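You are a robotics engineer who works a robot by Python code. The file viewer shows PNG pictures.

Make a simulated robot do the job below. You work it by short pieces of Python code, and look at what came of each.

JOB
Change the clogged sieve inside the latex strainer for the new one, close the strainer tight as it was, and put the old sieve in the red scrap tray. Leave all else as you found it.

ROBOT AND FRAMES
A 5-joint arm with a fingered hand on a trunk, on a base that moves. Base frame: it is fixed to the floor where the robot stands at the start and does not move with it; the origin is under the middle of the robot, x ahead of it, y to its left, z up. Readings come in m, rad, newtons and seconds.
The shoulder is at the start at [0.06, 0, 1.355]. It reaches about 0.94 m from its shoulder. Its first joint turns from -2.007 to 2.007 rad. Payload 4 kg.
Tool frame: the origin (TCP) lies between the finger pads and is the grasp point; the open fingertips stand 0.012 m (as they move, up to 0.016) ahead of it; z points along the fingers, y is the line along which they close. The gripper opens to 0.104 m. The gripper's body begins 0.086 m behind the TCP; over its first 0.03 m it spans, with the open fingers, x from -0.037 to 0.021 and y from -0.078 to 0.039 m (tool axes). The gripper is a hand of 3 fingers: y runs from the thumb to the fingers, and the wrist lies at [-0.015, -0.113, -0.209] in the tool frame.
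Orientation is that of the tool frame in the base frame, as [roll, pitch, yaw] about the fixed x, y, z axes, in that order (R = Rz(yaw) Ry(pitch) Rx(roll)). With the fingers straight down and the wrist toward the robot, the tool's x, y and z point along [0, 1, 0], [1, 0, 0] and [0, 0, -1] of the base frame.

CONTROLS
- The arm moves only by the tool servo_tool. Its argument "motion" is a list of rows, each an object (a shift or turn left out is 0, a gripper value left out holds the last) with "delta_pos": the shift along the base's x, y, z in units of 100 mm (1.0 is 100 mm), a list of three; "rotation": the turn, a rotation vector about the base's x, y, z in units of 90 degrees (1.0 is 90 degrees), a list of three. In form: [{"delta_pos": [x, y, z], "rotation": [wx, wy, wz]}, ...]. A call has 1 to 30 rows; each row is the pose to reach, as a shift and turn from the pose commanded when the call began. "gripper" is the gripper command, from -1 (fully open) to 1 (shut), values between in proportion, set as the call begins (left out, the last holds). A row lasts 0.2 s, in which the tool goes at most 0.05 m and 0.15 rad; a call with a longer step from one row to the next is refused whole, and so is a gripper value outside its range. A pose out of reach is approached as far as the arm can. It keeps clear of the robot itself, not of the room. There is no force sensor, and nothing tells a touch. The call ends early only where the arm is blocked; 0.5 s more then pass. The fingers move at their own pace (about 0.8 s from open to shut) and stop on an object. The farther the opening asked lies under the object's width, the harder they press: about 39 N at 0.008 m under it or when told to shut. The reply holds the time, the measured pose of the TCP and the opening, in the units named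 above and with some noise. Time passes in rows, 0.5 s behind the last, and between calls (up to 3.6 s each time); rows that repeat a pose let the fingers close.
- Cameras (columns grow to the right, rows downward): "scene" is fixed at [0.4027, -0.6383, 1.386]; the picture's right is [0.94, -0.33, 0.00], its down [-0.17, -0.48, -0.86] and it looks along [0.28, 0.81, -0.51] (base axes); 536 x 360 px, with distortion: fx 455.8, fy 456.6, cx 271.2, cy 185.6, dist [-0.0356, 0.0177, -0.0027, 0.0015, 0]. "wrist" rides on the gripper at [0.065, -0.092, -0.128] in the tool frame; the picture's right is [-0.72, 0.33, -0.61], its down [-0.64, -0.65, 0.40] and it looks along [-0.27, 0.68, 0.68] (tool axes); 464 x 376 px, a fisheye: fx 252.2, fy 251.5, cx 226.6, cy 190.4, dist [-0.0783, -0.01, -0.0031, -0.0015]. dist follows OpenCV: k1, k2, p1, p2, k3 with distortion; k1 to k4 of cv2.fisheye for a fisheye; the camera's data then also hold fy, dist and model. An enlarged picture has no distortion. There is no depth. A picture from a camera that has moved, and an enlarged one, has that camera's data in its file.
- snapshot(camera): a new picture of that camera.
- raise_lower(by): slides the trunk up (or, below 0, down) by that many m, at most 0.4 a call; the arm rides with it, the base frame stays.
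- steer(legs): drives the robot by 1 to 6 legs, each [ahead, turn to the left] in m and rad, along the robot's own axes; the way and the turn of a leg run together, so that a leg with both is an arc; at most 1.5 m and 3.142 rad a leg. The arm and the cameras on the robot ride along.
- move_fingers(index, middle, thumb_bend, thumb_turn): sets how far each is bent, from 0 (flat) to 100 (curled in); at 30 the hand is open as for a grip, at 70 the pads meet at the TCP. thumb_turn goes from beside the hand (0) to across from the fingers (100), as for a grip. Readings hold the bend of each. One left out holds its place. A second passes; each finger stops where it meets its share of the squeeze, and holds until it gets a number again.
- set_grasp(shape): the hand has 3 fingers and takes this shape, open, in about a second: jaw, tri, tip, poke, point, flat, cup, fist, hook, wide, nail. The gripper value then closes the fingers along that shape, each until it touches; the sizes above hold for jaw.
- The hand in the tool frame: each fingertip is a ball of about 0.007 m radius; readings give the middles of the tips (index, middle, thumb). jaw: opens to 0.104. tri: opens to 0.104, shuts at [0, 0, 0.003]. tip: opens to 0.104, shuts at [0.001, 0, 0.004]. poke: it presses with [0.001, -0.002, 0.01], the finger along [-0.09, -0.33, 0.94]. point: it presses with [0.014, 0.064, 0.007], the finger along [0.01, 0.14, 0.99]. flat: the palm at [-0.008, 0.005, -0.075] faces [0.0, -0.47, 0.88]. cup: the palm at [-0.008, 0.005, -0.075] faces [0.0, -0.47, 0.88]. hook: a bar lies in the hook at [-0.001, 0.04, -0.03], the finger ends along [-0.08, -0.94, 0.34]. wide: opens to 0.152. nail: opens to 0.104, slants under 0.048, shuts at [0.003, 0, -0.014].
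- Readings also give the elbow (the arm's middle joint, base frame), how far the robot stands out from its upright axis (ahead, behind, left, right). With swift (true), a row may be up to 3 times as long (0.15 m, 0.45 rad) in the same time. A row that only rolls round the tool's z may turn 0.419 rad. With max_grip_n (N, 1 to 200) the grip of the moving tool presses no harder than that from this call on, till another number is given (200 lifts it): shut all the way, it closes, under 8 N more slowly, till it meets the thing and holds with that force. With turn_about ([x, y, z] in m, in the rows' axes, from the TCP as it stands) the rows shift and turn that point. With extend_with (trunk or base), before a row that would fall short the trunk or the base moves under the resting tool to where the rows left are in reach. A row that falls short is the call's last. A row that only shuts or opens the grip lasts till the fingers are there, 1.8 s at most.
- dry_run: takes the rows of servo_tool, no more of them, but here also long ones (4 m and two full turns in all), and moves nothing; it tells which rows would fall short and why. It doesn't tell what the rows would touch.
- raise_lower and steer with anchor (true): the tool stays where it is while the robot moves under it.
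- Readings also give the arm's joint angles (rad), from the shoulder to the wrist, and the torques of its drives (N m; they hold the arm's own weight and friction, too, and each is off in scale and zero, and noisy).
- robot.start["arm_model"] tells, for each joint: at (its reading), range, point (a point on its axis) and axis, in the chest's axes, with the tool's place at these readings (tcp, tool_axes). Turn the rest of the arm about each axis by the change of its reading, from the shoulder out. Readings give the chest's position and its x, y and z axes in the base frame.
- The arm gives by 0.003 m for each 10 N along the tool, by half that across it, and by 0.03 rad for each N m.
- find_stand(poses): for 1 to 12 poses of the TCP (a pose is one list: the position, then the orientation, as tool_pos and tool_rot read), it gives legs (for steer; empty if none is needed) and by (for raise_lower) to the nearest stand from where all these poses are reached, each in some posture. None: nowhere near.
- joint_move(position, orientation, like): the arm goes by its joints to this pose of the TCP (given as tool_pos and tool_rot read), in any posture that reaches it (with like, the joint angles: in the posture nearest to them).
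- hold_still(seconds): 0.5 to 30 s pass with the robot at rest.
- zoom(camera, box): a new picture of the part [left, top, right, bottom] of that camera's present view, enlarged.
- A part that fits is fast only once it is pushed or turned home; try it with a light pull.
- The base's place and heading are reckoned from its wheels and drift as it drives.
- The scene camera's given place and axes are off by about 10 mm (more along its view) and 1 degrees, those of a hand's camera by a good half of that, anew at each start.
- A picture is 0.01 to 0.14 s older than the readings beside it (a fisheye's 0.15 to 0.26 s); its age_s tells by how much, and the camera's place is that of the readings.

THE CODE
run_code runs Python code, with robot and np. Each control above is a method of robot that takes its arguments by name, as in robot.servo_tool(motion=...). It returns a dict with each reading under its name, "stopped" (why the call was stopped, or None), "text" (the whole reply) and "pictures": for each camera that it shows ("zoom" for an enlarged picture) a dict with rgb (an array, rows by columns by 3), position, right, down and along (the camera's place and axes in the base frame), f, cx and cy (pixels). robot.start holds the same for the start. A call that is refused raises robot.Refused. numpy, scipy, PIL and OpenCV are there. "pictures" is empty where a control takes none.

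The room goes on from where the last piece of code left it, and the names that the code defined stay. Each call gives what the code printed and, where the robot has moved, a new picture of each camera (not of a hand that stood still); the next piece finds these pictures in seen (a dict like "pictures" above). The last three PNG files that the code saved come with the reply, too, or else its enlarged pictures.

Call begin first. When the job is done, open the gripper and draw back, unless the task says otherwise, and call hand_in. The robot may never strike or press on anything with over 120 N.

Request:
begin()

```text
The code runs in /workdir/runs/start0.
time: 0.0
tool_pos: [0.3924, 0.0202, 0.9852]
tool_rot: [-3.141, -0.007, 1.578]
opening: 0.1039
shape: jaw
bend: [30.0, 30.0, 30.0, 97.0]
fingertips: [[0.0062, 0.0578, 0.0025], [-0.0104, 0.0591, 0.0042], [0.0004, -0.0594, 0.0021]]
joint angles: [-0.014, 0.864, 0.0, 2.56, 0.0, -0.929, 0.012]
joint torques: [0.1, -13.26, -0.39, 0.71, 0.06, -0.58, 0.01]
elbow: [0.3402, 0.0059, 1.5478]
trunk travel left (down, up): [-0.868, 0.122]
robot x, y, heading: [0.0024, 0.0031, -0.001]
stands out: [0.469, 0.286, 0.326, 0.326]
chest position: [-0.0012, 0.0003, 1.3537]
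chest axes: [[1.0, 0.0, 0.0], [0.0, 1.0, -0.0001], [0.0, 0.0001, 1.0]]
at 0 s; pictures: scene, wrist
```

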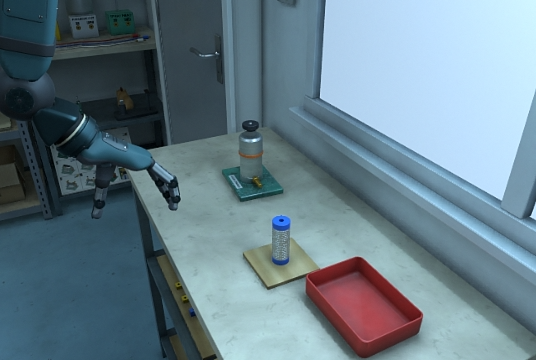

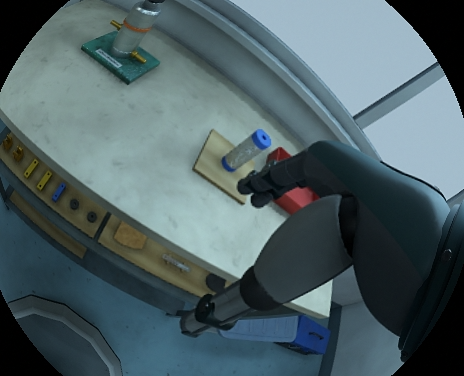

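```python
import json
print({k:v for k,v in robot.start.items() if k not in ('pictures','text')})
for c,p in robot.start['pictures'].items():
    print(c,{k:v for k,v in p.items() if k!='rgb'})
a=robot.zoom(camera='scene',box=[205,110,305,210])
b=robot.zoom(camera='scene',box=[235,200,335,300])
c=robot.zoom(camera='wrist',box=[70,0,180,90])
print(a['text'])
```

```text
{'stopped': None, 'time': 0.0, 'tool_pos': [0.3924, 0.0202, 0.9852], 'tool_rot': [-3.141, -0.007, 1.578], 'opening': 0.1039, 'shape': 'jaw', 'bend': [30.0, 30.0, 30.0, 97.0], 'fingertips': [[0.0062, 0.0578, 0.0025], [-0.0104, 0.0591, 0.0042], [0.0004, -0.0594, 0.0021]], 'joint angles': [-0.014, 0.864, 0.0, 2.56, 0.0, -0.929, 0.012], 'joint torques': [0.1, -13.26, -0.39, 0.71, 0.06, -0.58, 0.01], 'elbow': [0.3402, 0.0059, 1.5478], 'trunk travel left (down, up)': [-0.868, 0.122], 'robot x, y, heading': [0.0024, 0.0031, -0.001], 'stands out': [0.469, 0.286, 0.326, 0.326], 'chest position': [-0.0012, 0.0003, 1.3537], 'chest axes': [[1.0, 0.0, 0.0], [0.0, 1.0, -0.0001], [0.0, 0.0001, 1.0]], 'arm_model': {'at': [-0.01414, 0.86446, 0.0, 2.56005, 0.0, -0.92817, 0.01152], 'range': [[-1.95477, 1.95477], [-0.31416, 2.70526], [0.0, 0.0], [0.03491, 2.56563], [0.0, 0.0], [-2.00713, 2.00713], [-3.00197, 3.00197]], 'point': [[0.06, -0.0001, -0.0999], [0.06, -0.0001, 0.0001], [0.1374, 0.001, 0.0662], [0.3423, 0.0039, 0.1919], [0.3466, 0.0039, 0.0725], [0.2793, 0.003, -0.1591], [0.3214, 0.0036, -0.215]], 'axis': [[0.0, 0.0001, -1.0], [-0.0141, 0.9999, 0.0001], [0.0, 0.0, 0.0], [-0.0141, 0.9999, 0.0001], [0.0, 0.0, 0.0], [-0.0141, 0.9999, 0.0001], [0.6014, 0.0085, -0.7989]], 'slides': [False, False, False, False, False, False, False], 'tcp': [0.3926, 0.0201, -0.3682], 'tool_axes': [[-0.0049, 1.0, 0.007], [1.0, 0.0049, -0.0005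], [-0.0005, 0.007, -1.0]]}}
scene {'position': array([ 0.4027, -0.6383,  1.386 ]), 'right': array([ 0.9441, -0.3297,  0.    ]), 'down': array([-0.1679, -0.4809, -0.8606]), 'along': array([ 0.2837,  0.8125, -0.5093]), 'f': 455.8, 'cx': 271.2, 'cy': 185.6, 'fy': 456.6, 'dist': array([-0.0356,  0.0177, -0.0027,  0.0015,  0.    ]), 'model': 'radial', 'age_s': 0.025}
wrist {'position': array([0.3003, 0.0838, 1.1156]), 'right': array([ 0.3291, -0.7225,  0.6081]), 'down': array([-0.6505, -0.6402, -0.4085]), 'along': array([ 0.6845, -0.2611, -0.6807]), 'f': 252.2, 'cx': 226.6, 'cy': 190.4, 'fy': 251.5, 'dist': array([-0.0783, -0.01  , -0.0031, -0.0015]), 'model': 'fisheye', 'age_s': 0.174}
3.58 times; it has an f, cx and cy of its own
at 0 s; pictures: 002_zoom.png, 003_zoom.png, 004_zoom.png
```

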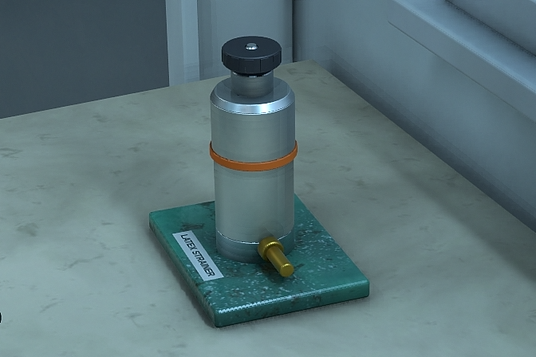

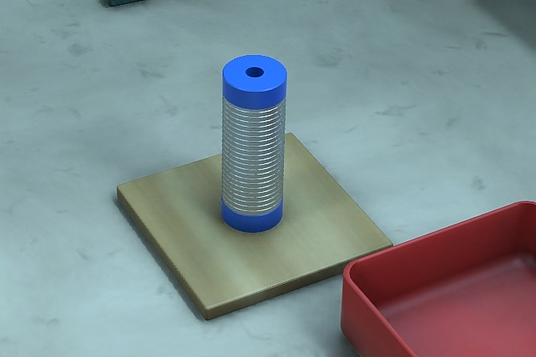

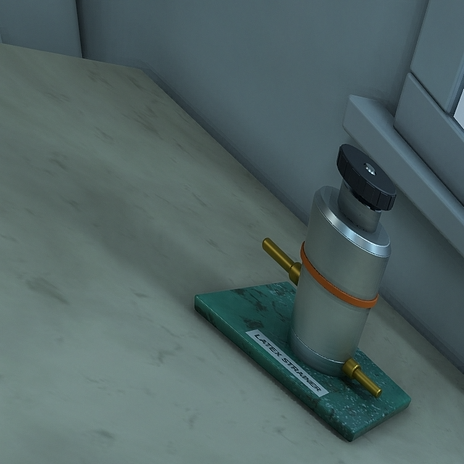

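```python
import time, cv2
from PIL import Image
from scipy.spatial.transform import Rotation as Ro
from scipy.optimize import least_squares
np.set_printoptions(precision=4,suppress=True,linewidth=150)
def camR(p): return np.array([p['right'],p['down'],p['along']]).T
def ray(p,uv):
    K=np.array([[p['f'],0,p['cx']],[0,p.get('fy',p['f']),p['cy']],[0,0,1.]])
    pt=np.array([[uv]],float)
    m=p.get('model')
    if m=='fisheye': n=cv2.fisheye.undistortPoints(pt,K,np.array(p['dist']))[0,0]
    elif m=='radial': n=cv2.undistortPoints(pt,K,np.array(p['dist']))[0,0]
    else: n=np.array([(uv[0]-p['cx'])/p['f'],(uv[1]-p['cy'])/p.get('fy',p['f'])])
    d=camR(p)@np.array([n[0],n[1],1.]); return np.array(p['position']),d/np.linalg.norm(d)
def proj(p,X):
    X=np.atleast_2d(np.array(X,float)); c=(X-p['position'])@camR(p)
    K=np.array([[p['f'],0,p['cx']],[0,p.get('fy',p['f']),p['cy']],[0,0,1.]])
    m=p.get('model')
    if m=='fisheye': return cv2.fisheye.projectPoints(c[None],np.zeros(3),np.zeros(3),K,np.array(p['dist']))[0][0]
    if m=='radial': return cv2.projectPoints(c,np.zeros(3),np.zeros(3),K,np.array(p['dist']))[0][:,0]
    return np.c_[K[0,0]*c[:,0]/c[:,2]+K[0,2],K[1,1]*c[:,1]/c[:,2]+K[1,2]]
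def tri(*obs):
    A=np.zeros((3,3));B=np.zeros(3);rs=[]
    for p,uv in obs:
        o,d=ray(p,uv);M=np.eye(3)-np.outer(d,d);A+=M;B+=M@o;rs.append((o,M))
    X=np.linalg.solve(A,B);return X,[round(float(np.linalg.norm(M@(X-o))),4) for o,M in rs]
def onz(p,uv,z):
    o,d=ray(p,uv);return o+d*(z-o[2])/d[2]
za,zb,zc=a['pictures']['zoom'],b['pictures']['zoom'],c['pictures']['zoom']
print({k:v for k,v in za.items() if k!='rgb'})
print('knob top',tri((za,(251,46)),(zc,(370,168))))
print('plate corner',tri((za,(216,314)),(zc,(352,431))))
print('plate corner',tri((za,(150,212)),(zc,(195,296))))
print('plate corner',tri((za,(369,281)),(zc,(411,397))))
W0=robot.start['pictures']['wrist'];S0=robot.start['pictures']['scene']
print('sieve top',tri((zb,(255,72)),(W0,(262,137))))
print('board',tri((zb,(117,186)),(W0,(193,167))))
print('board',tri((zb,(206,309)),(W0,(243,202))))
d=robot.zoom(camera='scene',box=[222,112,282,172])
e=robot.zoom(camera='wrist',box=[180,110,300,220])
f=robot.zoom(camera='scene',box=[100,100,536,360])
```

```text
{'position': array([ 0.4027, -0.6383,  1.386 ]), 'right': array([ 0.9441, -0.3297,  0.    ]), 'down': array([-0.1679, -0.4809, -0.8606]), 'along': array([ 0.2837,  0.8125, -0.5093]), 'f': 1630.3, 'cx': 326.0, 'cy': 269.8, 'age_s': 0.025}
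knob top (array([0.6818, 0.3091, 0.9779]), [0.0061, 0.0061])
plate corner (array([0.6334, 0.2344, 0.8252]), [0.0047, 0.0047])
plate corner (array([0.6261, 0.3854, 0.8241]), [0.0044, 0.0044])
plate corner (array([0.7407, 0.2381, 0.8281]), [0.0057, 0.0057])
sieve top (array([ 0.6438, -0.0059,  0.9154]), [0.0021, 0.0021])
board (array([0.582 , 0.0413, 0.822 ]), [0.002, 0.002])
board (array([ 0.5972, -0.0663,  0.8226]), [0.0024, 0.0024])
at 0 s; pictures: 005_zoom.png, 006_zoom.png, 007_zoom.png
```

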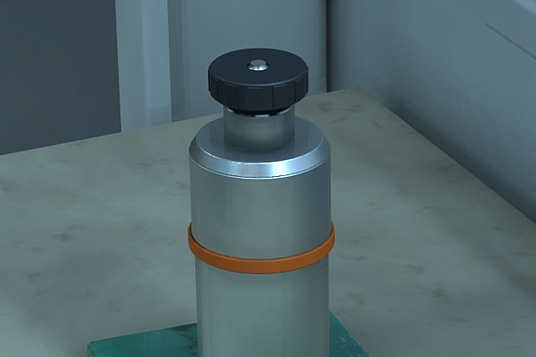

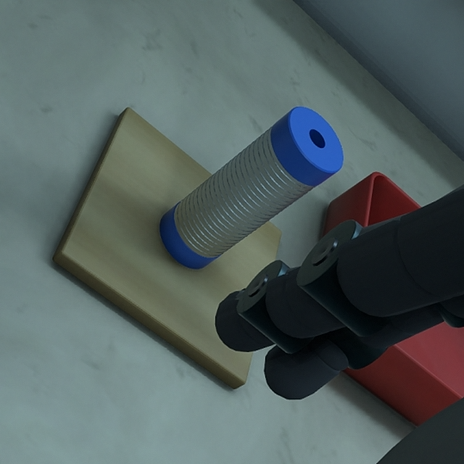

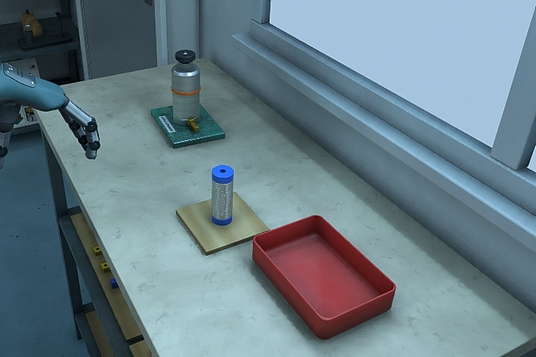

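```python
zf=f['pictures']['zoom']
for uv in [(40,122),(160,355),(75,205)]: print('table edge',onz(zf,uv,0.812))
for uv in [(252,238),(318,215),(396,287),(325,322)]: print('tray rim',onz(zf,uv,0.85))
FT={}
for bnd in [0,15,30,40,50,60,70,80,90,100]:
    r=robot.move_fingers(index=bnd,middle=bnd,thumb_bend=10)
    FT[bnd]=r['fingertips'][:2]; print(bnd,r['bend'],r['fingertips'])
    if bnd in (70,90):
        z=robot.zoom(camera='scene',box=[70,120,210,230])
r=robot.move_fingers(index=20,middle=20)
TT={}
for bnd in [0,15,30,40,50,60,70,80,90,100]:
    r=robot.move_fingers(thumb_bend=bnd)
    TT[bnd]=r['fingertips'][2]; print(bnd,r['bend'],r['fingertips'][2])
r=robot.move_fingers(thumb_bend=30)
r=robot.set_grasp(shape='jaw'); print(r['text'])
z=robot.zoom(camera='scene',box=[70,120,210,230])
```

```text
table edge [0.3967 0.4215 0.812 ]
table edge [ 0.4886 -0.2075  0.812 ]
table edge [0.4295 0.1183 0.812 ]
tray rim [ 0.6565 -0.0912  0.85  ]
tray rim [ 0.7703 -0.0769  0.85  ]
tray rim [ 0.7948 -0.2376  0.85  ]
tray rim [ 0.6811 -0.2567  0.85  ]
0 [9.0, 0.0, 15.0, 100.0] [[0.0101, 0.0853, -0.0131], [-0.0114, 0.1066, -0.019], [-0.0012, -0.0755, -0.005]]
15 [17.0, 15.0, 18.0, 97.0] [[0.0077, 0.0759, -0.0063], [-0.0104, 0.0849, -0.0032], [-0.0013, -0.0724, -0.0044]]
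30 [32.0, 30.0, 15.0, 97.0] [[0.0067, 0.0555, 0.0035], [-0.0102, 0.0594, 0.0044], [-0.0016, -0.072, -0.0038]]
40 [39.0, 40.0, 13.0, 97.0] [[0.0057, 0.0481, 0.0042], [-0.0104, 0.0464, 0.0044], [-0.0011, -0.0746, -0.0038]]
50 [50.0, 50.0, 12.0, 97.0] [[0.0056, 0.0326, 0.0033], [-0.0111, 0.0326, 0.0037], [-0.001, -0.0739, -0.0042]]
60 [59.0, 60.0, 12.0, 97.0] [[0.0057, 0.0197, 0.0045], [-0.0109, 0.0199, 0.004], [-0.001, -0.0739, -0.0042]]
70 [70.0, 70.0, 11.0, 97.0] [[0.0059, 0.0071, 0.004], [-0.0111, 0.0061, 0.0048], [-0.001, -0.0739, -0.0042]]
80 [79.0, 80.0, 11.0, 97.0] [[0.0047, -0.0103, -0.0117], [-0.01, -0.0106, -0.0155], [-0.001, -0.0739, -0.0042]]
90 [89.0, 90.0, 10.0, 97.0] [[0.004, -0.0156, -0.0377], [-0.0096, -0.0137, -0.0387], [-0.001, -0.0739, -0.0042]]
100 [100.0, 100.0, 10.0, 97.0] [[0.0052, -0.0055, -0.0575], [-0.0095, -0.0065, -0.0574], [-0.001, -0.0739, -0.0042]]
0 [40.0, 24.0, 13.0, 98.0] [-0.0009, -0.0734, -0.0041]
15 [21.0, 20.0, 14.0, 98.0] [-0.0011, -0.0708, -0.0031]
30 [20.0, 20.0, 34.0, 98.0] [0.0, -0.0597, 0.0007]
40 [20.0, 20.0, 33.0, 97.0] [0.0012, -0.0471, 0.0031]
50 [20.0, 20.0, 38.0, 97.0] [0.0039, -0.0351, 0.0045]
60 [20.0, 20.0, 61.0, 97.0] [0.006, -0.0222, 0.0047]
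70 [20.0, 20.0, 72.0, 98.0] [0.0059, -0.0085, 0.0032]
80 [20.0, 20.0, 93.0, 80.0] [0.0072, 0.0102, -0.0054]
90 [20.0, 20.0, 100.0, 78.0] [0.0078, 0.0188, -0.0093]
100 [20.0, 20.0, 100.0, 74.0] [0.0102, 0.0296, -0.018]
time: 24.7
tool_pos: [0.3924, 0.0202, 0.9852]
tool_rot: [-3.141, -0.007, 1.578]
opening: 0.099
shape: jaw
bend: [30.0, 30.0, 30.0, 97.0]
fingertips: [[0.0065, 0.0581, 0.0025], [-0.0109, 0.0589, 0.0042], [0.0003, -0.0589, 0.0024]]
joint angles: [-0.014, 0.864, 0.0, 2.56, 0.0, -0.929, 0.012]
joint torques: [-0.1, -12.95, 0.03, 0.92, 0.08, -0.6, -0.02]
elbow: [0.3402, 0.0059, 1.5478]
trunk travel left (down, up): [-0.868, 0.122]
robot x, y, heading: [0.0024, 0.0031, -0.001]
stands out: [0.469, 0.286, 0.326, 0.326]
chest position: [-0.0012, 0.0003, 1.3537]
chest axes: [[1.0, 0.0, 0.0], [0.0, 1.0, -0.0001], [0.0, 0.0001, 1.0]]
at 25 s; pictures: scene, wrist, 015_zoom.png, 018_zoom.png, 033_zoom.png
```

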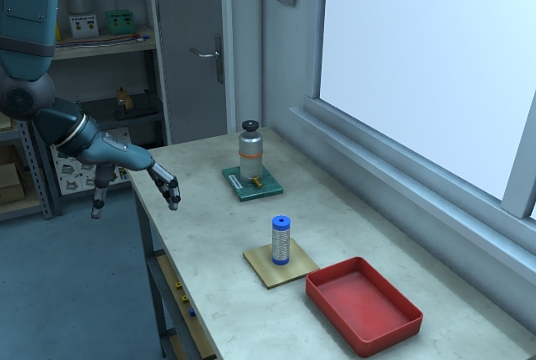

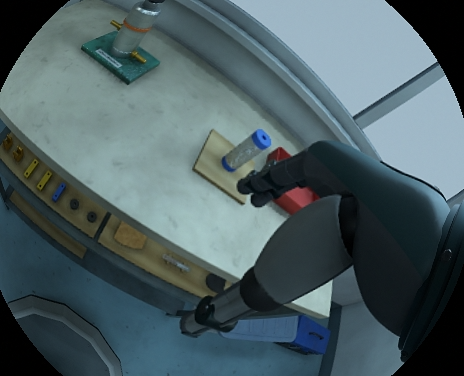

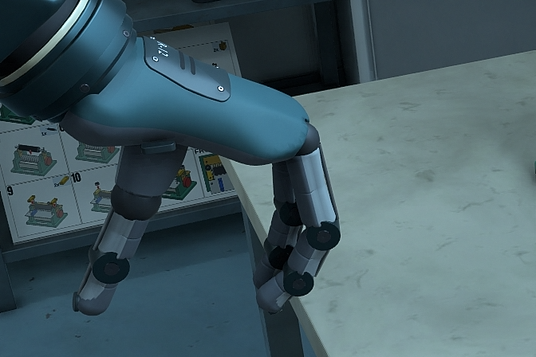

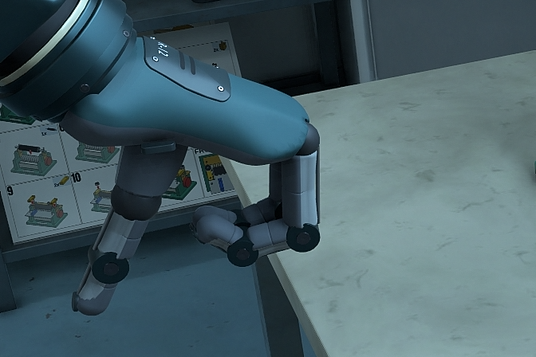

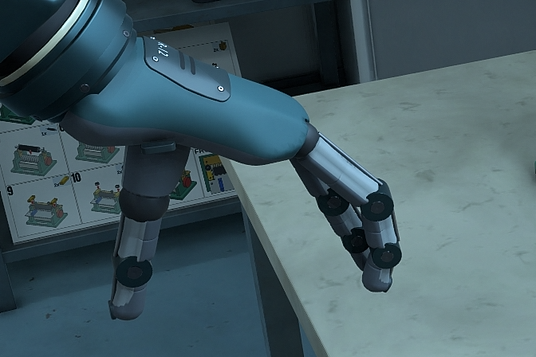

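```python
R0=np.array([[0,1,0],[1,0,0],[0,0,-1.]]).T
A_T=np.array([0,0.6018,0.7987]);A_T/=np.linalg.norm(A_T); W_T=np.array([-0.0151,-0.1135,-0.2092])
rad=np.radians;deg=np.degrees
def Rz(a): return Ro.from_rotvec([0,0,a]).as_matrix()
def Ry(a): return Ro.from_rotvec([0,a,0]).as_matrix()
def Rx(a): return Ro.from_rotvec([a,0,0]).as_matrix()
def Rof(r): return Ro.from_euler('xyz',r['tool_rot']).as_matrix()
SH=np.array([0.0588,0.0002])
def orient(P,tilt=0,roll=0,off=(0,0,0)):
    # orientation for tool point 'off' lying at P
    M=Ry(tilt)@R0@Ro.from_rotvec(A_T*roll).as_matrix()
    u=M@(W_T-np.array(off)); d=np.array(P[:2])-SH
    psi=np.arctan2(d[1],d[0])-np.arcsin(-u[1]/np.linalg.norm(d))
    return Rz(psi)@M
def params(P,R):
    W=P+R@W_T; psi=np.arctan2(W[1]-SH[1],W[0]-SH[0])
    a=Rz(-psi)@R@A_T
    tilt=np.arctan2(-a[2],a[0])-np.arctan2(A_T[2],A_T[1])
    rv=Ro.from_matrix((Ry(tilt)@R0).T@Rz(-psi)@R).as_rotvec()
    return tilt,rv@A_T,a[1]
rs=[robot.hold_still(seconds=0.5) for i in range(4)]
for r in rs: print(r['tool_pos'],r['tool_rot'],r['chest position'],r['robot x, y, heading'],r['joint torques'])
CP=np.mean([r['tool_pos'] for r in rs],0); CR=Rof(rs[-1]); print(params(CP,CR))
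LAST=rs[-1]
def send(poses,**kw):
    global CP,CR,LAST
    r=None
    for i in range(0,len(poses),30):
        ch=poses[i:i+30]
        rows=[{'delta_pos':((P-CP)*10).tolist(),'rotation':(Ro.from_matrix(R@CR.T).as_rotvec()/(np.pi/2)).tolist()} for P,R in ch]
        r=robot.servo_tool(motion=rows,**kw); LAST=r
        CP,CR=ch[-1][0].copy(),ch[-1][1].copy()
        e=np.array(r['tool_pos'])-CP; er=Ro.from_matrix(Rof(r)@CR.T).as_rotvec()
        if r['stopped'] or np.linalg.norm(e)>0.008:
            print('!!! stopped',r['stopped'],e,er); print(r['text'][:600]); raise RuntimeError('stopped')
    return r
def path(P,tilt=0,roll=0,step=0.03,astep=0.1,start=None):
    P0,Rs=(CP,CR) if start is None else start
    P=np.array(P,float); t0,r0,_=params(P0,Rs)
    ang=Ro.from_matrix(orient(P,tilt,roll)@Rs.T).magnitude()
    n=int(max(1,np.ceil(np.linalg.norm(P-P0)/step),np.ceil(ang/astep)))
    out=[]
    for k in range(1,n+1):
        s=k/n; Q=P0+(P-P0)*s; out.append((Q,orient(Q,t0+(tilt-t0)*s,r0+(roll-r0)*s)))
    return out
def st(r=None):
    r=r or LAST
    print('t',r['time'],'pos',r['tool_pos'],'err mm',np.round((np.array(r['tool_pos'])-CP)*1000,1),'rot err',np.round(Ro.from_matrix(Rof(r)@CR.T).as_rotvec(),3),'open',r['opening'],'tq',r['joint torques'])
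def goto(P,tilt=0,roll=0,step=0.03,astep=0.1,hold=1,**kw):
    ps=path(P,tilt,roll,step,astep); r=send(ps+[ps[-1]]*hold,**kw); st(r); return r
r=goto([0.46,0.06,1.08])
r=goto([0.58,0.24,1.08])
print(r['text'])
```

```text
[0.3924, 0.0202, 0.9852] [-3.141, -0.007, 1.578] [-0.0012, 0.0003, 1.3537] [0.0024, 0.0031, -0.001] [-0.11, -13.11, -0.27, 0.74, 0.03, -0.53, -0.08]
[0.3924, 0.0202, 0.9852] [-3.141, -0.007, 1.578] [-0.0012, 0.0003, 1.3537] [0.0024, 0.0031, -0.001] [-0.34, -13.54, -0.42, 1.17, 0.1, -0.55, -0.03]
[0.3924, 0.0202, 0.9852] [-3.141, -0.007, 1.578] [-0.0012, 0.0003, 1.3537] [0.0024, 0.0031, -0.001] [0.17, -13.53, 0.28, 0.74, 0.08, -0.57, -0.02]
[0.3924, 0.0202, 0.9852] [-3.141, -0.007, 1.578] [-0.0012, 0.0003, 1.3537] [0.0024, 0.0031, -0.001] [-0.28, -13.24, -0.21, 1.09, 0.05, -0.68, -0.05]
(np.float64(0.0005652231833270793), np.float64(0.007950644290199333), np.float64(0.002777395064933406))
t 28.3 pos [0.4614, 0.0602, 1.0817] err mm [1.4 0.2 1.7] rot err [ 0.003  0.004 -0.002] open 0.099 tq [-0.43, -12.27, -0.05, -2.8, 0.02, -0.66, 0.04]
t 30.5 pos [0.5799, 0.2402, 1.0798] err mm [-0.1  0.2 -0.2] rot err [-0.003  0.004 -0.001] open 0.099 tq [-0.57, -18.19, -0.39, -4.32, 0.14, -0.68, 0.07]
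time: 30.5
tool_pos: [0.5799, 0.2402, 1.0798]
tool_rot: [-3.137, 0.001, 1.975]
opening: 0.099
shape: jaw
bend: [30.0, 30.0, 34.0, 97.0]
fingertips: [[0.0065, 0.0581, 0.0025], [-0.0109, 0.0589, 0.0042], [0.0011, -0.0598, 0.0023]]
joint angles: [-0.405, 0.733, 0.0, 1.901, 0.0, -0.136, 0.002]
joint torques: [-0.57, -18.19, -0.39, -4.32, 0.14, -0.68, 0.07]
elbow: [0.294, 0.0993, 1.5834]
joints allow a turn about the tool's z of: [0.0, 0.0]
trunk travel left (down, up): [-0.868, 0.122]
robot x, y, heading: [0.0024, 0.0031, -0.001]
stands out: [0.658, 0.286, 0.326, 0.326]
chest position: [-0.0014, 0.0001, 1.3537]
chest axes: [[1.0, 0.0, 0.0002], [0.0, 1.0, 0.0001], [-0.0002, -0.0001, 1.0]]
at 31 s; pictures: scene, wrist
```

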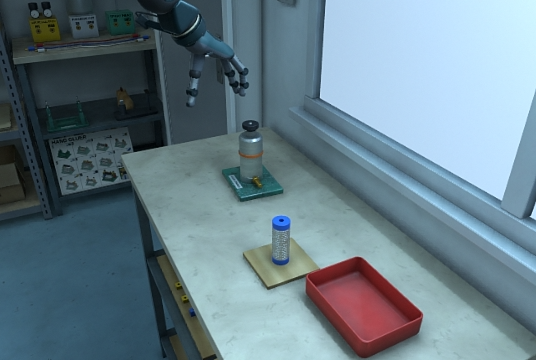

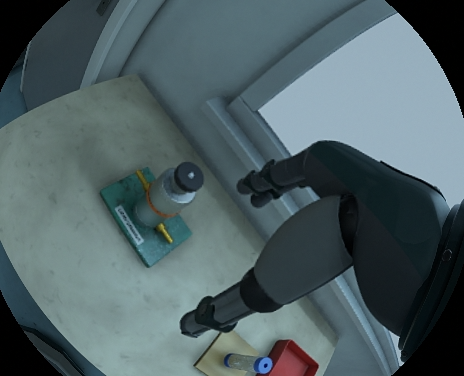

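```python
import pickle
def zoomat(cam,X,half,ref=None):
    if ref is None:
        ref=S0 if cam=='scene' else wristcam()
    u,v=proj(ref,X)[0]
    Wd,Hd=(536,360) if cam=='scene' else (464,376)
    hx,hy=(half*1.49,half) if cam=='scene' else (half,half)
    u=min(max(u,hx),Wd-hx);v=min(max(v,hy),Hd-hy)
    r=robot.zoom(camera=cam,box=[int(round(u-hx)),int(round(v-hy)),int(round(u+hx)),int(round(v+hy))])
    p=r['pictures']['zoom']; p['cam']=cam; p['P']=np.array(LAST['tool_pos']); p['R']=Rof(LAST); return p
Rw0=Rof(robot.start); CAM_T=Rw0.T@(W0['position']-np.array(robot.start['tool_pos'])); CAM_R=Rw0.T@camR(W0)
print(CAM_T,CAM_R)
def wristcam():
    R=Rof(LAST);P=np.array(LAST['tool_pos']);M=R@CAM_R
    d=dict(W0);d.update(position=P+R@CAM_T,right=M[:,0],down=M[:,1],along=M[:,2]);return d
def montage(ims,fn,cols=2):
    ims=[i['rgb'] if isinstance(i,dict) else i for i in ims]
    h=max(i.shape[0] for i in ims);w=max(i.shape[1] for i in ims);rows=(len(ims)+cols-1)//cols
    M=np.zeros((h*rows,w*cols,3),np.uint8)
    for k,i in enumerate(ims): M[k//cols*h:k//cols*h+i.shape[0],k%cols*w:k%cols*w+i.shape[1]]=i
    Image.fromarray(M).save(fn)
CAL=[]
KN=np.array([0.682,0.309,0.972])
for P,t,ro in [([0.58,0.24,1.08],0,0),([0.60,0.14,1.04],0,0),([0.56,0.34,1.04],0,0),([0.54,0.23,0.96],0,0),([0.67,0.30,1.06],0,0),([0.62,0.27,1.06],0,0.5),([0.62,0.27,1.06],0,-0.5),([0.56,0.25,1.06],0.3,0)]:
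    if P==[0.67,0.30,1.06]: goto([0.54,0.23,1.06])
    goto(P,t,ro,hold=3); LAST=robot.hold_still(seconds=0.6)
    p1=zoomat('wrist',[0.682,0.309,0.89],75); p2=zoomat('wrist',KN,38); p3=zoomat('wrist',[0.682,0.309,0.83],50)
    s1=zoomat('scene',np.array(LAST['tool_pos']),45)
    CAL.append(dict(r=LAST,w=[p1,p2,p3],s=s1))
montage([c['w'][0] for c in CAL],'m1.png',4); montage([c['w'][1] for c in CAL],'m2.png',4)
```

```text
[ 0.0652 -0.0917 -0.1299] [[-0.7206 -0.6383 -0.2708]
 [ 0.3235 -0.6549  0.683 ]
 [-0.6134  0.4044  0.6784]]
t 31.4 pos [0.5799, 0.2405, 1.0797] err mm [-0.1  0.5 -0.3] rot err [-0.     0.003 -0.001] open 0.099 tq [-0.15, -17.76, -0.21, -4.69, 0.05, -0.62, -0.07]
t 33.7 pos [0.5997, 0.1396, 1.0419] err mm [-0.3 -0.4  1.9] rot err [ 0.001 -0.003  0.   ] open 0.099 tq [-0.12, -17.65, -0.39, -4.46, 0.05, -0.66, -0.01]
t 36.5 pos [0.5594, 0.341, 1.0408] err mm [-0.6  1.   0.8] rot err [ 0.001  0.005 -0.001] open 0.099 tq [-0.31, -20.23, -0.42, -4.5, 0.04, -0.68, 0.02]
t 38.8 pos [0.5399, 0.23, 0.9607] err mm [-0.1  0.   0.7] rot err [ 0.001  0.001 -0.002] open 0.099 tq [-0.07, -17.87, -0.13, -2.98, 0.03, -0.49, 0.03]
t 40.6 pos [0.5399, 0.2297, 1.0618] err mm [-0.1 -0.3  1.8] rot err [ 0.002 -0.001 -0.002] open 0.099 tq [-0.2, -16.18, -0.39, -4.21, 0.0, -0.51, -0.01]
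t 42.4 pos [0.6699, 0.3002, 1.0595] err mm [-0.1  0.2 -0.5] rot err [0.    0.002 0.002] open 0.099 tq [-0.2, -22.55, 0.0, -6.02, 0.05, -0.65, 0.02]
t 44.8 pos [0.6195, 0.2702, 1.0602] err mm [-0.5  0.2  0.2] rot err [ 0.004 -0.003 -0.005] open 0.099 tq [0.01, -19.12, -0.38, -5.53, 0.04, -0.58, -0.1]
t 48.3 pos [0.6193, 0.2699, 1.06] err mm [-0.7 -0.1  0. ] rot err [ 0.003 -0.003 -0.001] open 0.099 tq [-0.35, -19.9, -0.26, -5.06, 0.08, -0.53, 0.0]
t 50.8 pos [0.5599, 0.2497, 1.0612] err mm [-0.1 -0.3  1.2] rot err [ 0.005 -0.003 -0.001] open 0.099 tq [-0.14, -18.5, -0.4, -5.06, 0.1, -0.28, -0.05]
at 51 s; pictures: scene, wrist, m1.png, m2.png
```

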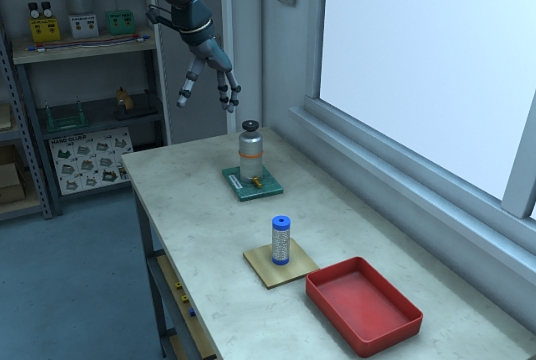

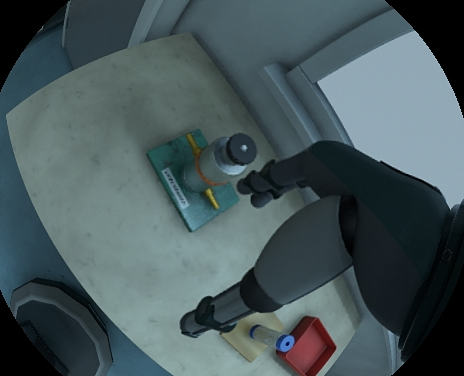

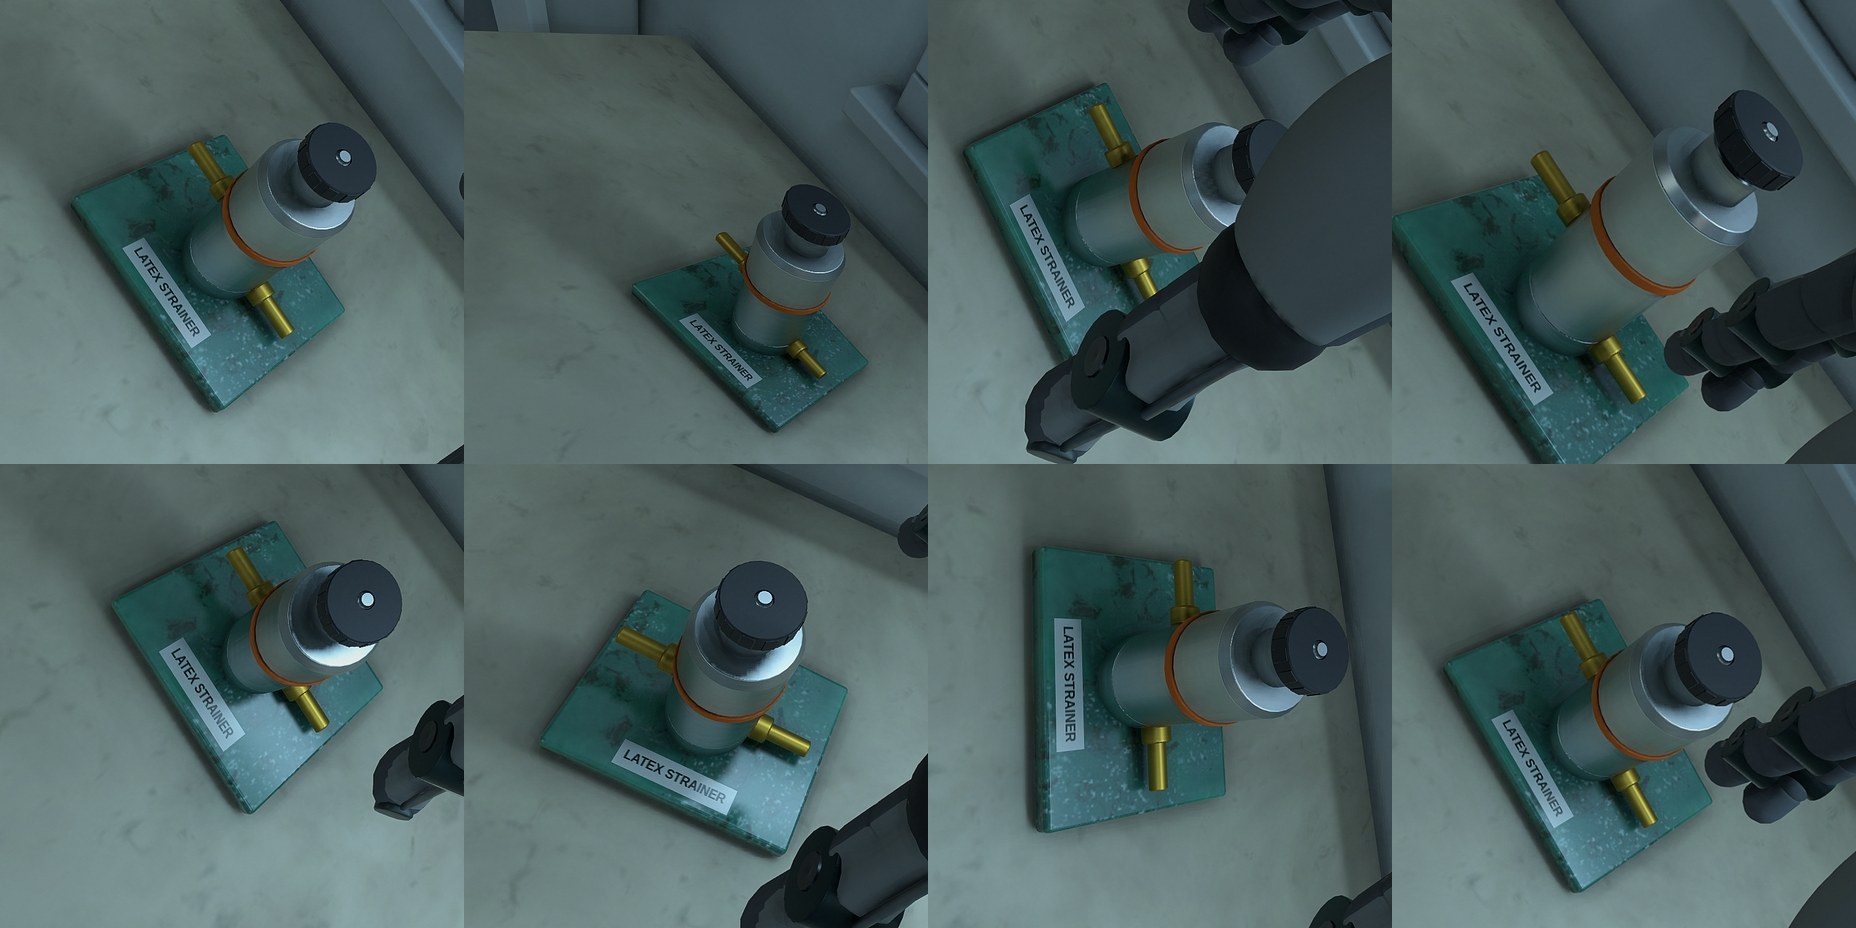

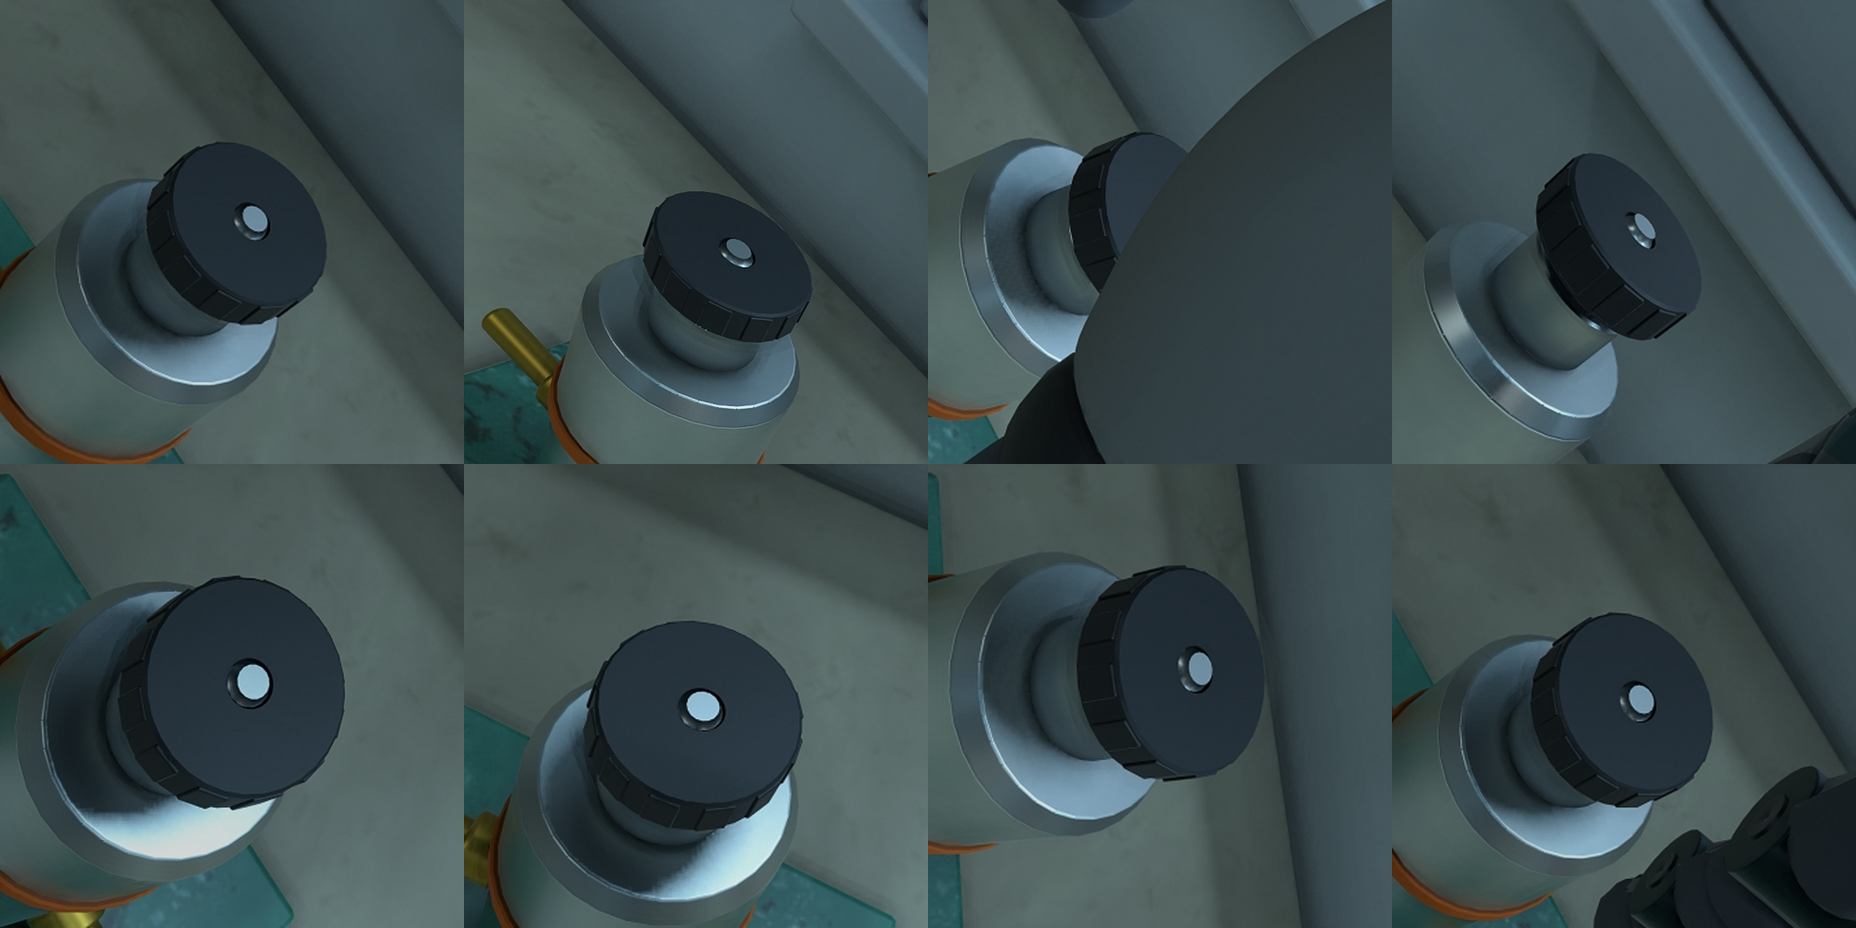

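```python
for c in CAL:
    p=c['w'][0]; print(p['R'].T@(p['position']-p['P']), Ro.from_matrix(CAM_R.T@p['R'].T@camR(p)).as_rotvec(), p['f'],p['cx'],p['cy'])
def blob(p,uv,win=22,thr=None):
    g=cv2.cvtColor(p['rgb'],cv2.COLOR_RGB2GRAY).astype(float);u,v=map(int,uv)
    s=g[v-win:v+win,u-win:u+win]; ref=np.median(g[v-3:v+4,u-3:u+4])
    m=(np.abs(s-ref)<0.2*ref).astype(np.uint8); m=cv2.morphologyEx(m,cv2.MORPH_OPEN,np.ones((5,5),np.uint8))
    n,l,stt,cen=cv2.connectedComponentsWithStats(m);k=l[win,win]
    return cen[k]+[u-win,v-win],stt[k,4]
tips={0:(255,218),1:(738-464,250),3:(1644-1392,227),4:(254,682-464),5:(703-464,706-464),6:(1200-928,668-464),7:(1641-1392,699-464)}
for k in tips:
    c_,a_=blob(CAL[k]['w'][1],tips[k]); print(k,tips[k],c_,a_); tips[k]=c_
X,res=tri(*[(CAL[k]['w'][1],tips[k]) for k in tips]);print(X,res)
montage([c['w'][2] for c in CAL],'m3.png',4)
```

```text
[ 0.064  -0.094  -0.1308] [ 0.0036 -0.0032 -0.001 ] 640.6 433.1 195.7
[ 0.0649 -0.092  -0.1294] [ 0.0028  0.0002 -0.0031] 395.5 531.7 386.1
[ 0.0631 -0.0929 -0.1285] [ 0.0016 -0.001  -0.0021] 637.1 233.8 20.4
[ 0.0647 -0.0914 -0.128 ] [ 0.0037  0.0004 -0.0009] 678.5 244.0 362.4
[ 0.0651 -0.0935 -0.1299] [ 0.0015 -0.0001 -0.0033] 492.4 478.7 12.6
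[ 0.0662 -0.0927 -0.129 ] [ 0.0015 -0.0014 -0.0014] 615.8 408.3 82.2
[ 0.0652 -0.0923 -0.1302] [ 0.0026 -0.0025 -0.0022] 606.2 457.6 156.3
[ 0.0661 -0.0922 -0.1287] [ 0.001  -0.0009 -0.0019] 694.8 284.3 309.9
0 (255, 218) [254.8194 218.4718] 443
1 (274, 250) [274.319  248.2975] 326
3 (252, 227) [252.6494 225.9114] 271
4 (254, 218) [252.9677 217.3553] 836
5 (239, 242) [238.7901 241.7282] 710
6 (272, 204) [272.0246 204.0826] 569
7 (249, 235) [248.8718 235.0272] 515
[0.6725 0.3082 0.9862] [0.0007, 0.0017, 0.0018, 0.0002, 0.0039, 0.0027, 0.0014]
at 51 s; pictures: m3.png
```

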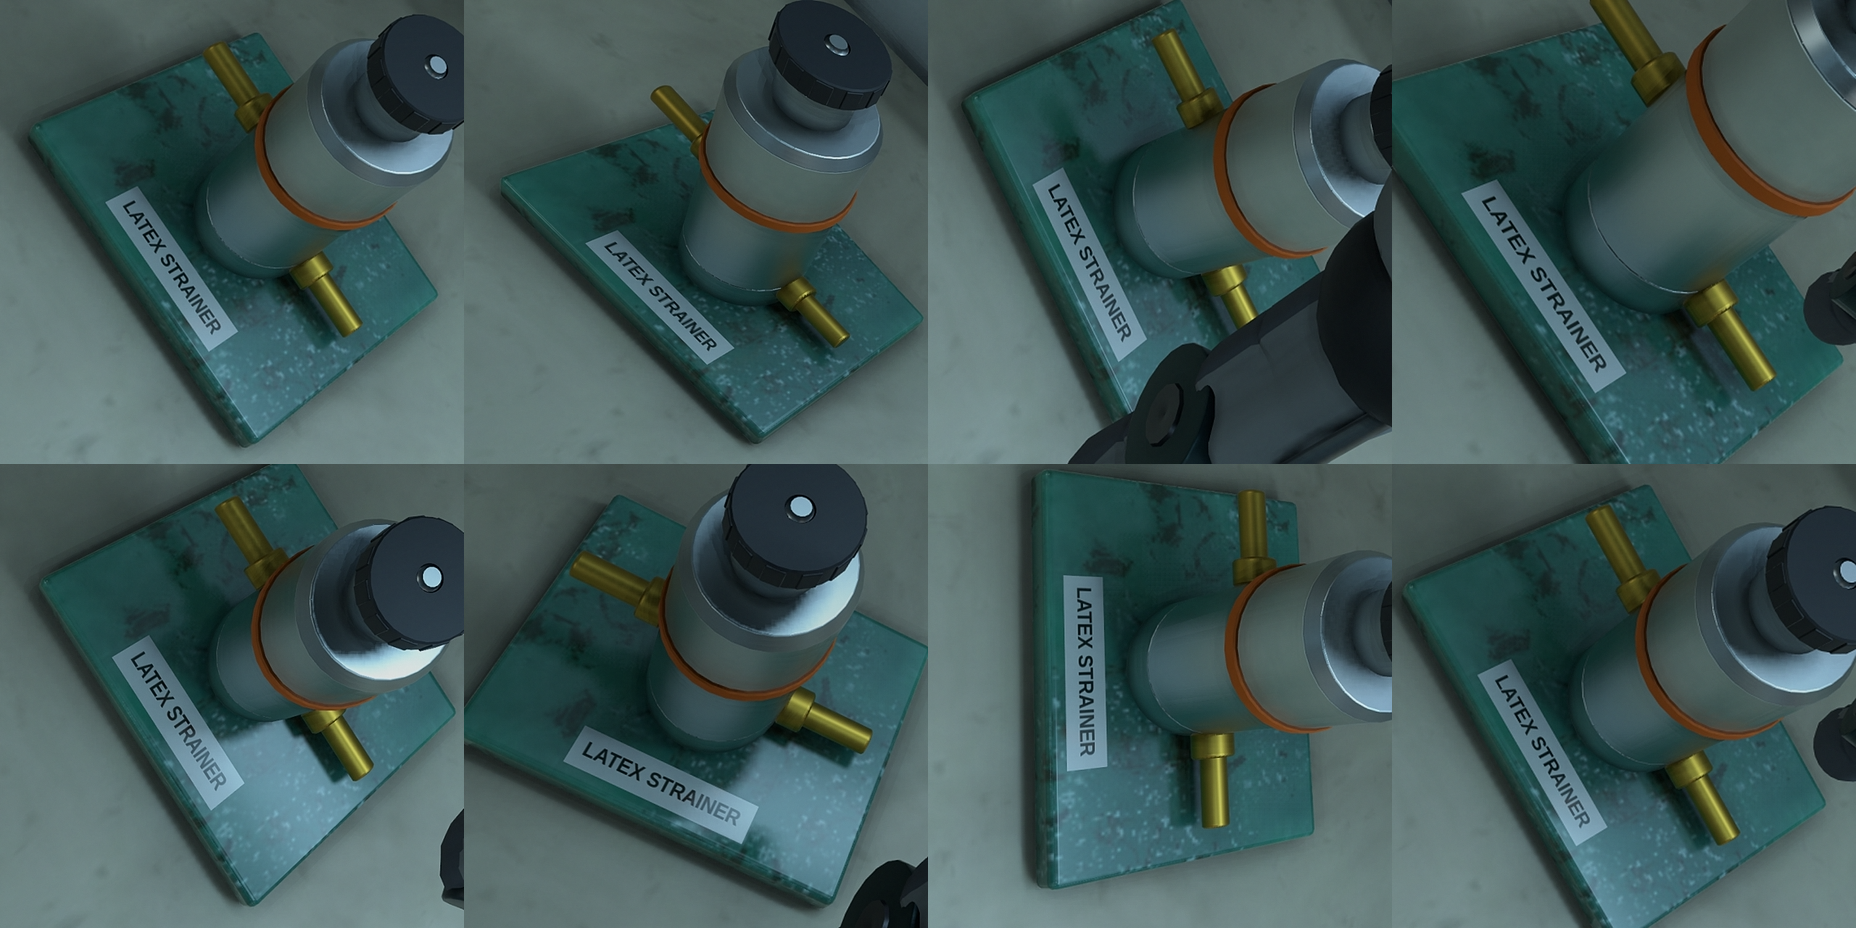

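```python
lab={0:[(106,203),(137,186),(238,331),(209,351)],1:[(585,243),(616,231),(733,349),(708,366)],2:[(1032,184),(1062,168),(1146,341),(1116,361)],3:[(1461,194),(1496,180),(1627,374),(1597,393)],
4:[(112,657),(148,635),(244,784),(210,810)],5:[(563,761),(584,726),(759,806),(743,843)],6:[(1063,576),(1102,577),(1107,767),(1067,771)],7:[(1477,676),(1510,659),(1607,827),(1576,846)]}
OBS=[]
for k in lab:
    g=cv2.cvtColor(CAL[k]['w'][2]['rgb'],cv2.COLOR_RGB2GRAY)
    pts=np.array(lab[k],np.float32)-np.array([k%4*464,k//4*464],np.float32)
    q=cv2.cornerSubPix(g,pts.copy().reshape(-1,1,2),(4,4),(-1,-1),(3,50,0.01))[:,0]
    q=np.where(np.linalg.norm(q-pts,axis=1)[:,None]<2,q,pts)
    for j in range(4): OBS.append((k,CAL[k]['w'][2],j,q[j]))
for k in tips: OBS.append((k,CAL[k]['w'][1],4,tips[k]))
def corr(p,x,mode=0):
    d=dict(p)
    if mode==0: M=camR(p);o=np.array(p['position'])
    else: M=p['R']@CAM_R;o=p['P']+p['R']@CAM_T
    o=o+M@x[:3];M=M@Ro.from_rotvec(x[3:6]).as_matrix()
    d.update(position=o,right=M[:,0],down=M[:,1],along=M[:,2]);return d
X0=np.array([tri(*[(p,uv) for k,p,j,uv in OBS if j==i])[0] for i in range(5)])
for mode in (0,1):
    def fr(x):
        Xs=x[6:].reshape(-1,3)
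        return np.r_[np.concatenate([(proj(corr(p,x,mode),Xs[j])[0]-uv)/p['f']*1000 for k,p,j,uv in OBS]),x[:3]/0.006,x[3:6]/0.012]
    s=least_squares(fr,np.r_[np.zeros(6),X0.ravel()],x_scale=0.01)
    print(mode,s.x[:6],np.sqrt(np.mean(s.fun[:-6]**2)),'mrad');print(s.x[6:].reshape(-1,3))
    print(np.sqrt(np.diag(np.linalg.inv(s.jac.T@s.jac)))[[0,1,2,3,4,5,18,19,20]])
    if mode==0: s0=s
print(s0.fun[:-6].reshape(-1,2).T.round(1))
```

```text
0 [-0.0048 -0.0022  0.0018  0.0049 -0.0039 -0.0127] 2.412861203771975 mrad
[[0.622  0.3455 0.8341]
 [0.6358 0.3465 0.8343]
 [0.6404 0.2769 0.8347]
 [0.6271 0.2757 0.8333]
 [0.6724 0.3141 0.9812]]
[0.0007 0.0007 0.0005 0.002  0.0018 0.0008 0.0004 0.0003 0.0006]
1 [-0.005  -0.0041  0.0032 -0.0016 -0.0086 -0.0142] 1.058521741036081 mrad
[[0.6226 0.3464 0.8313]
 [0.6366 0.3473 0.8314]
 [0.6409 0.2773 0.8318]
 [0.6276 0.2762 0.8306]
 [0.6738 0.3147 0.9794]]
[0.0007 0.0007 0.0005 0.0021 0.0018 0.0008 0.0004 0.0003 0.0006]
[[ 0.9  1.   0.1  0.7 -3.4 -3.2 -3.2 -4.  -3.2 -3.3 -2.5 -1.2 -0.   0.2  1.  -1.4 -3.1 -2.8 -3.  -2.   4.7  3.9  4.5  3.6  3.5  3.4  2.8  3.2  1.8
   1.6  1.1  1.6 -1.4 -2.8  0.1 -3.6  7.   1.3 -0.1]
 [ 0.2  0.4  0.2  0.1 -1.2 -1.1 -0.7 -2.4 -2.6 -2.5 -4.2 -1.5  0.9  0.9  1.3  2.2 -2.4 -2.1 -0.9 -1.8  0.7  0.5  0.2  0.4  2.9  2.7  2.1  2.7  2.6
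   2.5  2.3  2.   0.5 -0.7 -0.3 -4.5 -0.5  1.8  2.6]]
at 51 s; pictures: none, as the robot has not moved
```

```python
XC=s.x[:6].copy(); LAB=s.x[6:18].reshape(4,3); ROD=s.x[18:21].copy()
def wc(p): return corr(p,XC,1)
CAL2=[]
SV=np.array([0.644,-0.003,0.915])
for P,t,ro in [([0.54,0.05,1.04],0,0),([0.62,0.0,1.0],0,0),([0.55,-0.14,1.0],0,0),([0.52,-0.04,0.92],0,0),([0.60,-0.06,1.03],0,-0.5)]:
    if P[0]==0.60: goto([0.52,-0.04,1.02])
    goto(P,t,ro,hold=3); LAST=robot.hold_still(seconds=0.6)
    p1=zoomat('wrist',[0.644,-0.003,0.85],65); p2=zoomat('wrist',SV,38); p3=zoomat('wrist',[0.72,-0.16,0.84],80)
    s1=zoomat('scene',np.array(LAST['tool_pos']),45)
    CAL2.append(dict(r=LAST,w=[p1,p2,p3],s=s1))
montage([c['w'][0] for c in CAL2]+[c['w'][1] for c in CAL2],'m1.png',4); montage([c['w'][2] for c in CAL2],'m2.png',3)
```

```text
t 53.6 pos [0.5395, 0.0491, 1.0415] err mm [-0.5 -0.9  1.5] rot err [ 0.001 -0.003 -0.002] open 0.099 tq [0.37, -15.74, 0.29, -3.26, 0.07, -0.52, -0.06]
t 55.7 pos [0.6207, -0.0, 1.0] err mm [ 0.7 -0.   0. ] rot err [ 0.002  0.002 -0.002] open 0.099 tq [0.24, -19.25, -0.48, -3.46, 0.05, -0.72, 0.01]
t 58.3 pos [0.5501, -0.1405, 1.001] err mm [ 0.1 -0.5  1. ] rot err [ 0.001 -0.004 -0.003] open 0.099 tq [0.1, -16.88, -0.73, -2.91, 0.02, -0.58, -0.02]
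t 60.5 pos [0.5199, -0.0409, 0.9189] err mm [-0.1 -0.9 -1.1] rot err [-0.002 -0.004 -0.001] open 0.099 tq [-0.47, -17.69, -0.61, -0.69, 0.06, -0.47, 0.07]
t 62.5 pos [0.52, -0.0403, 1.0204] err mm [ 0.  -0.3  0.4] rot err [ 0.     0.003 -0.   ] open 0.099 tq [-0.23, -15.22, -0.68, -2.33, 0.07, -0.51, 0.0]
t 64.3 pos [0.5991, -0.0581, 1.0307] err mm [-0.9  1.9  0.7] rot err [-0.    -0.     0.001] open 0.099 tq [0.01, -18.28, -0.38, -3.47, 0.02, -0.68, 0.05]
at 65 s; pictures: scene, wrist, m1.png, m2.png
```

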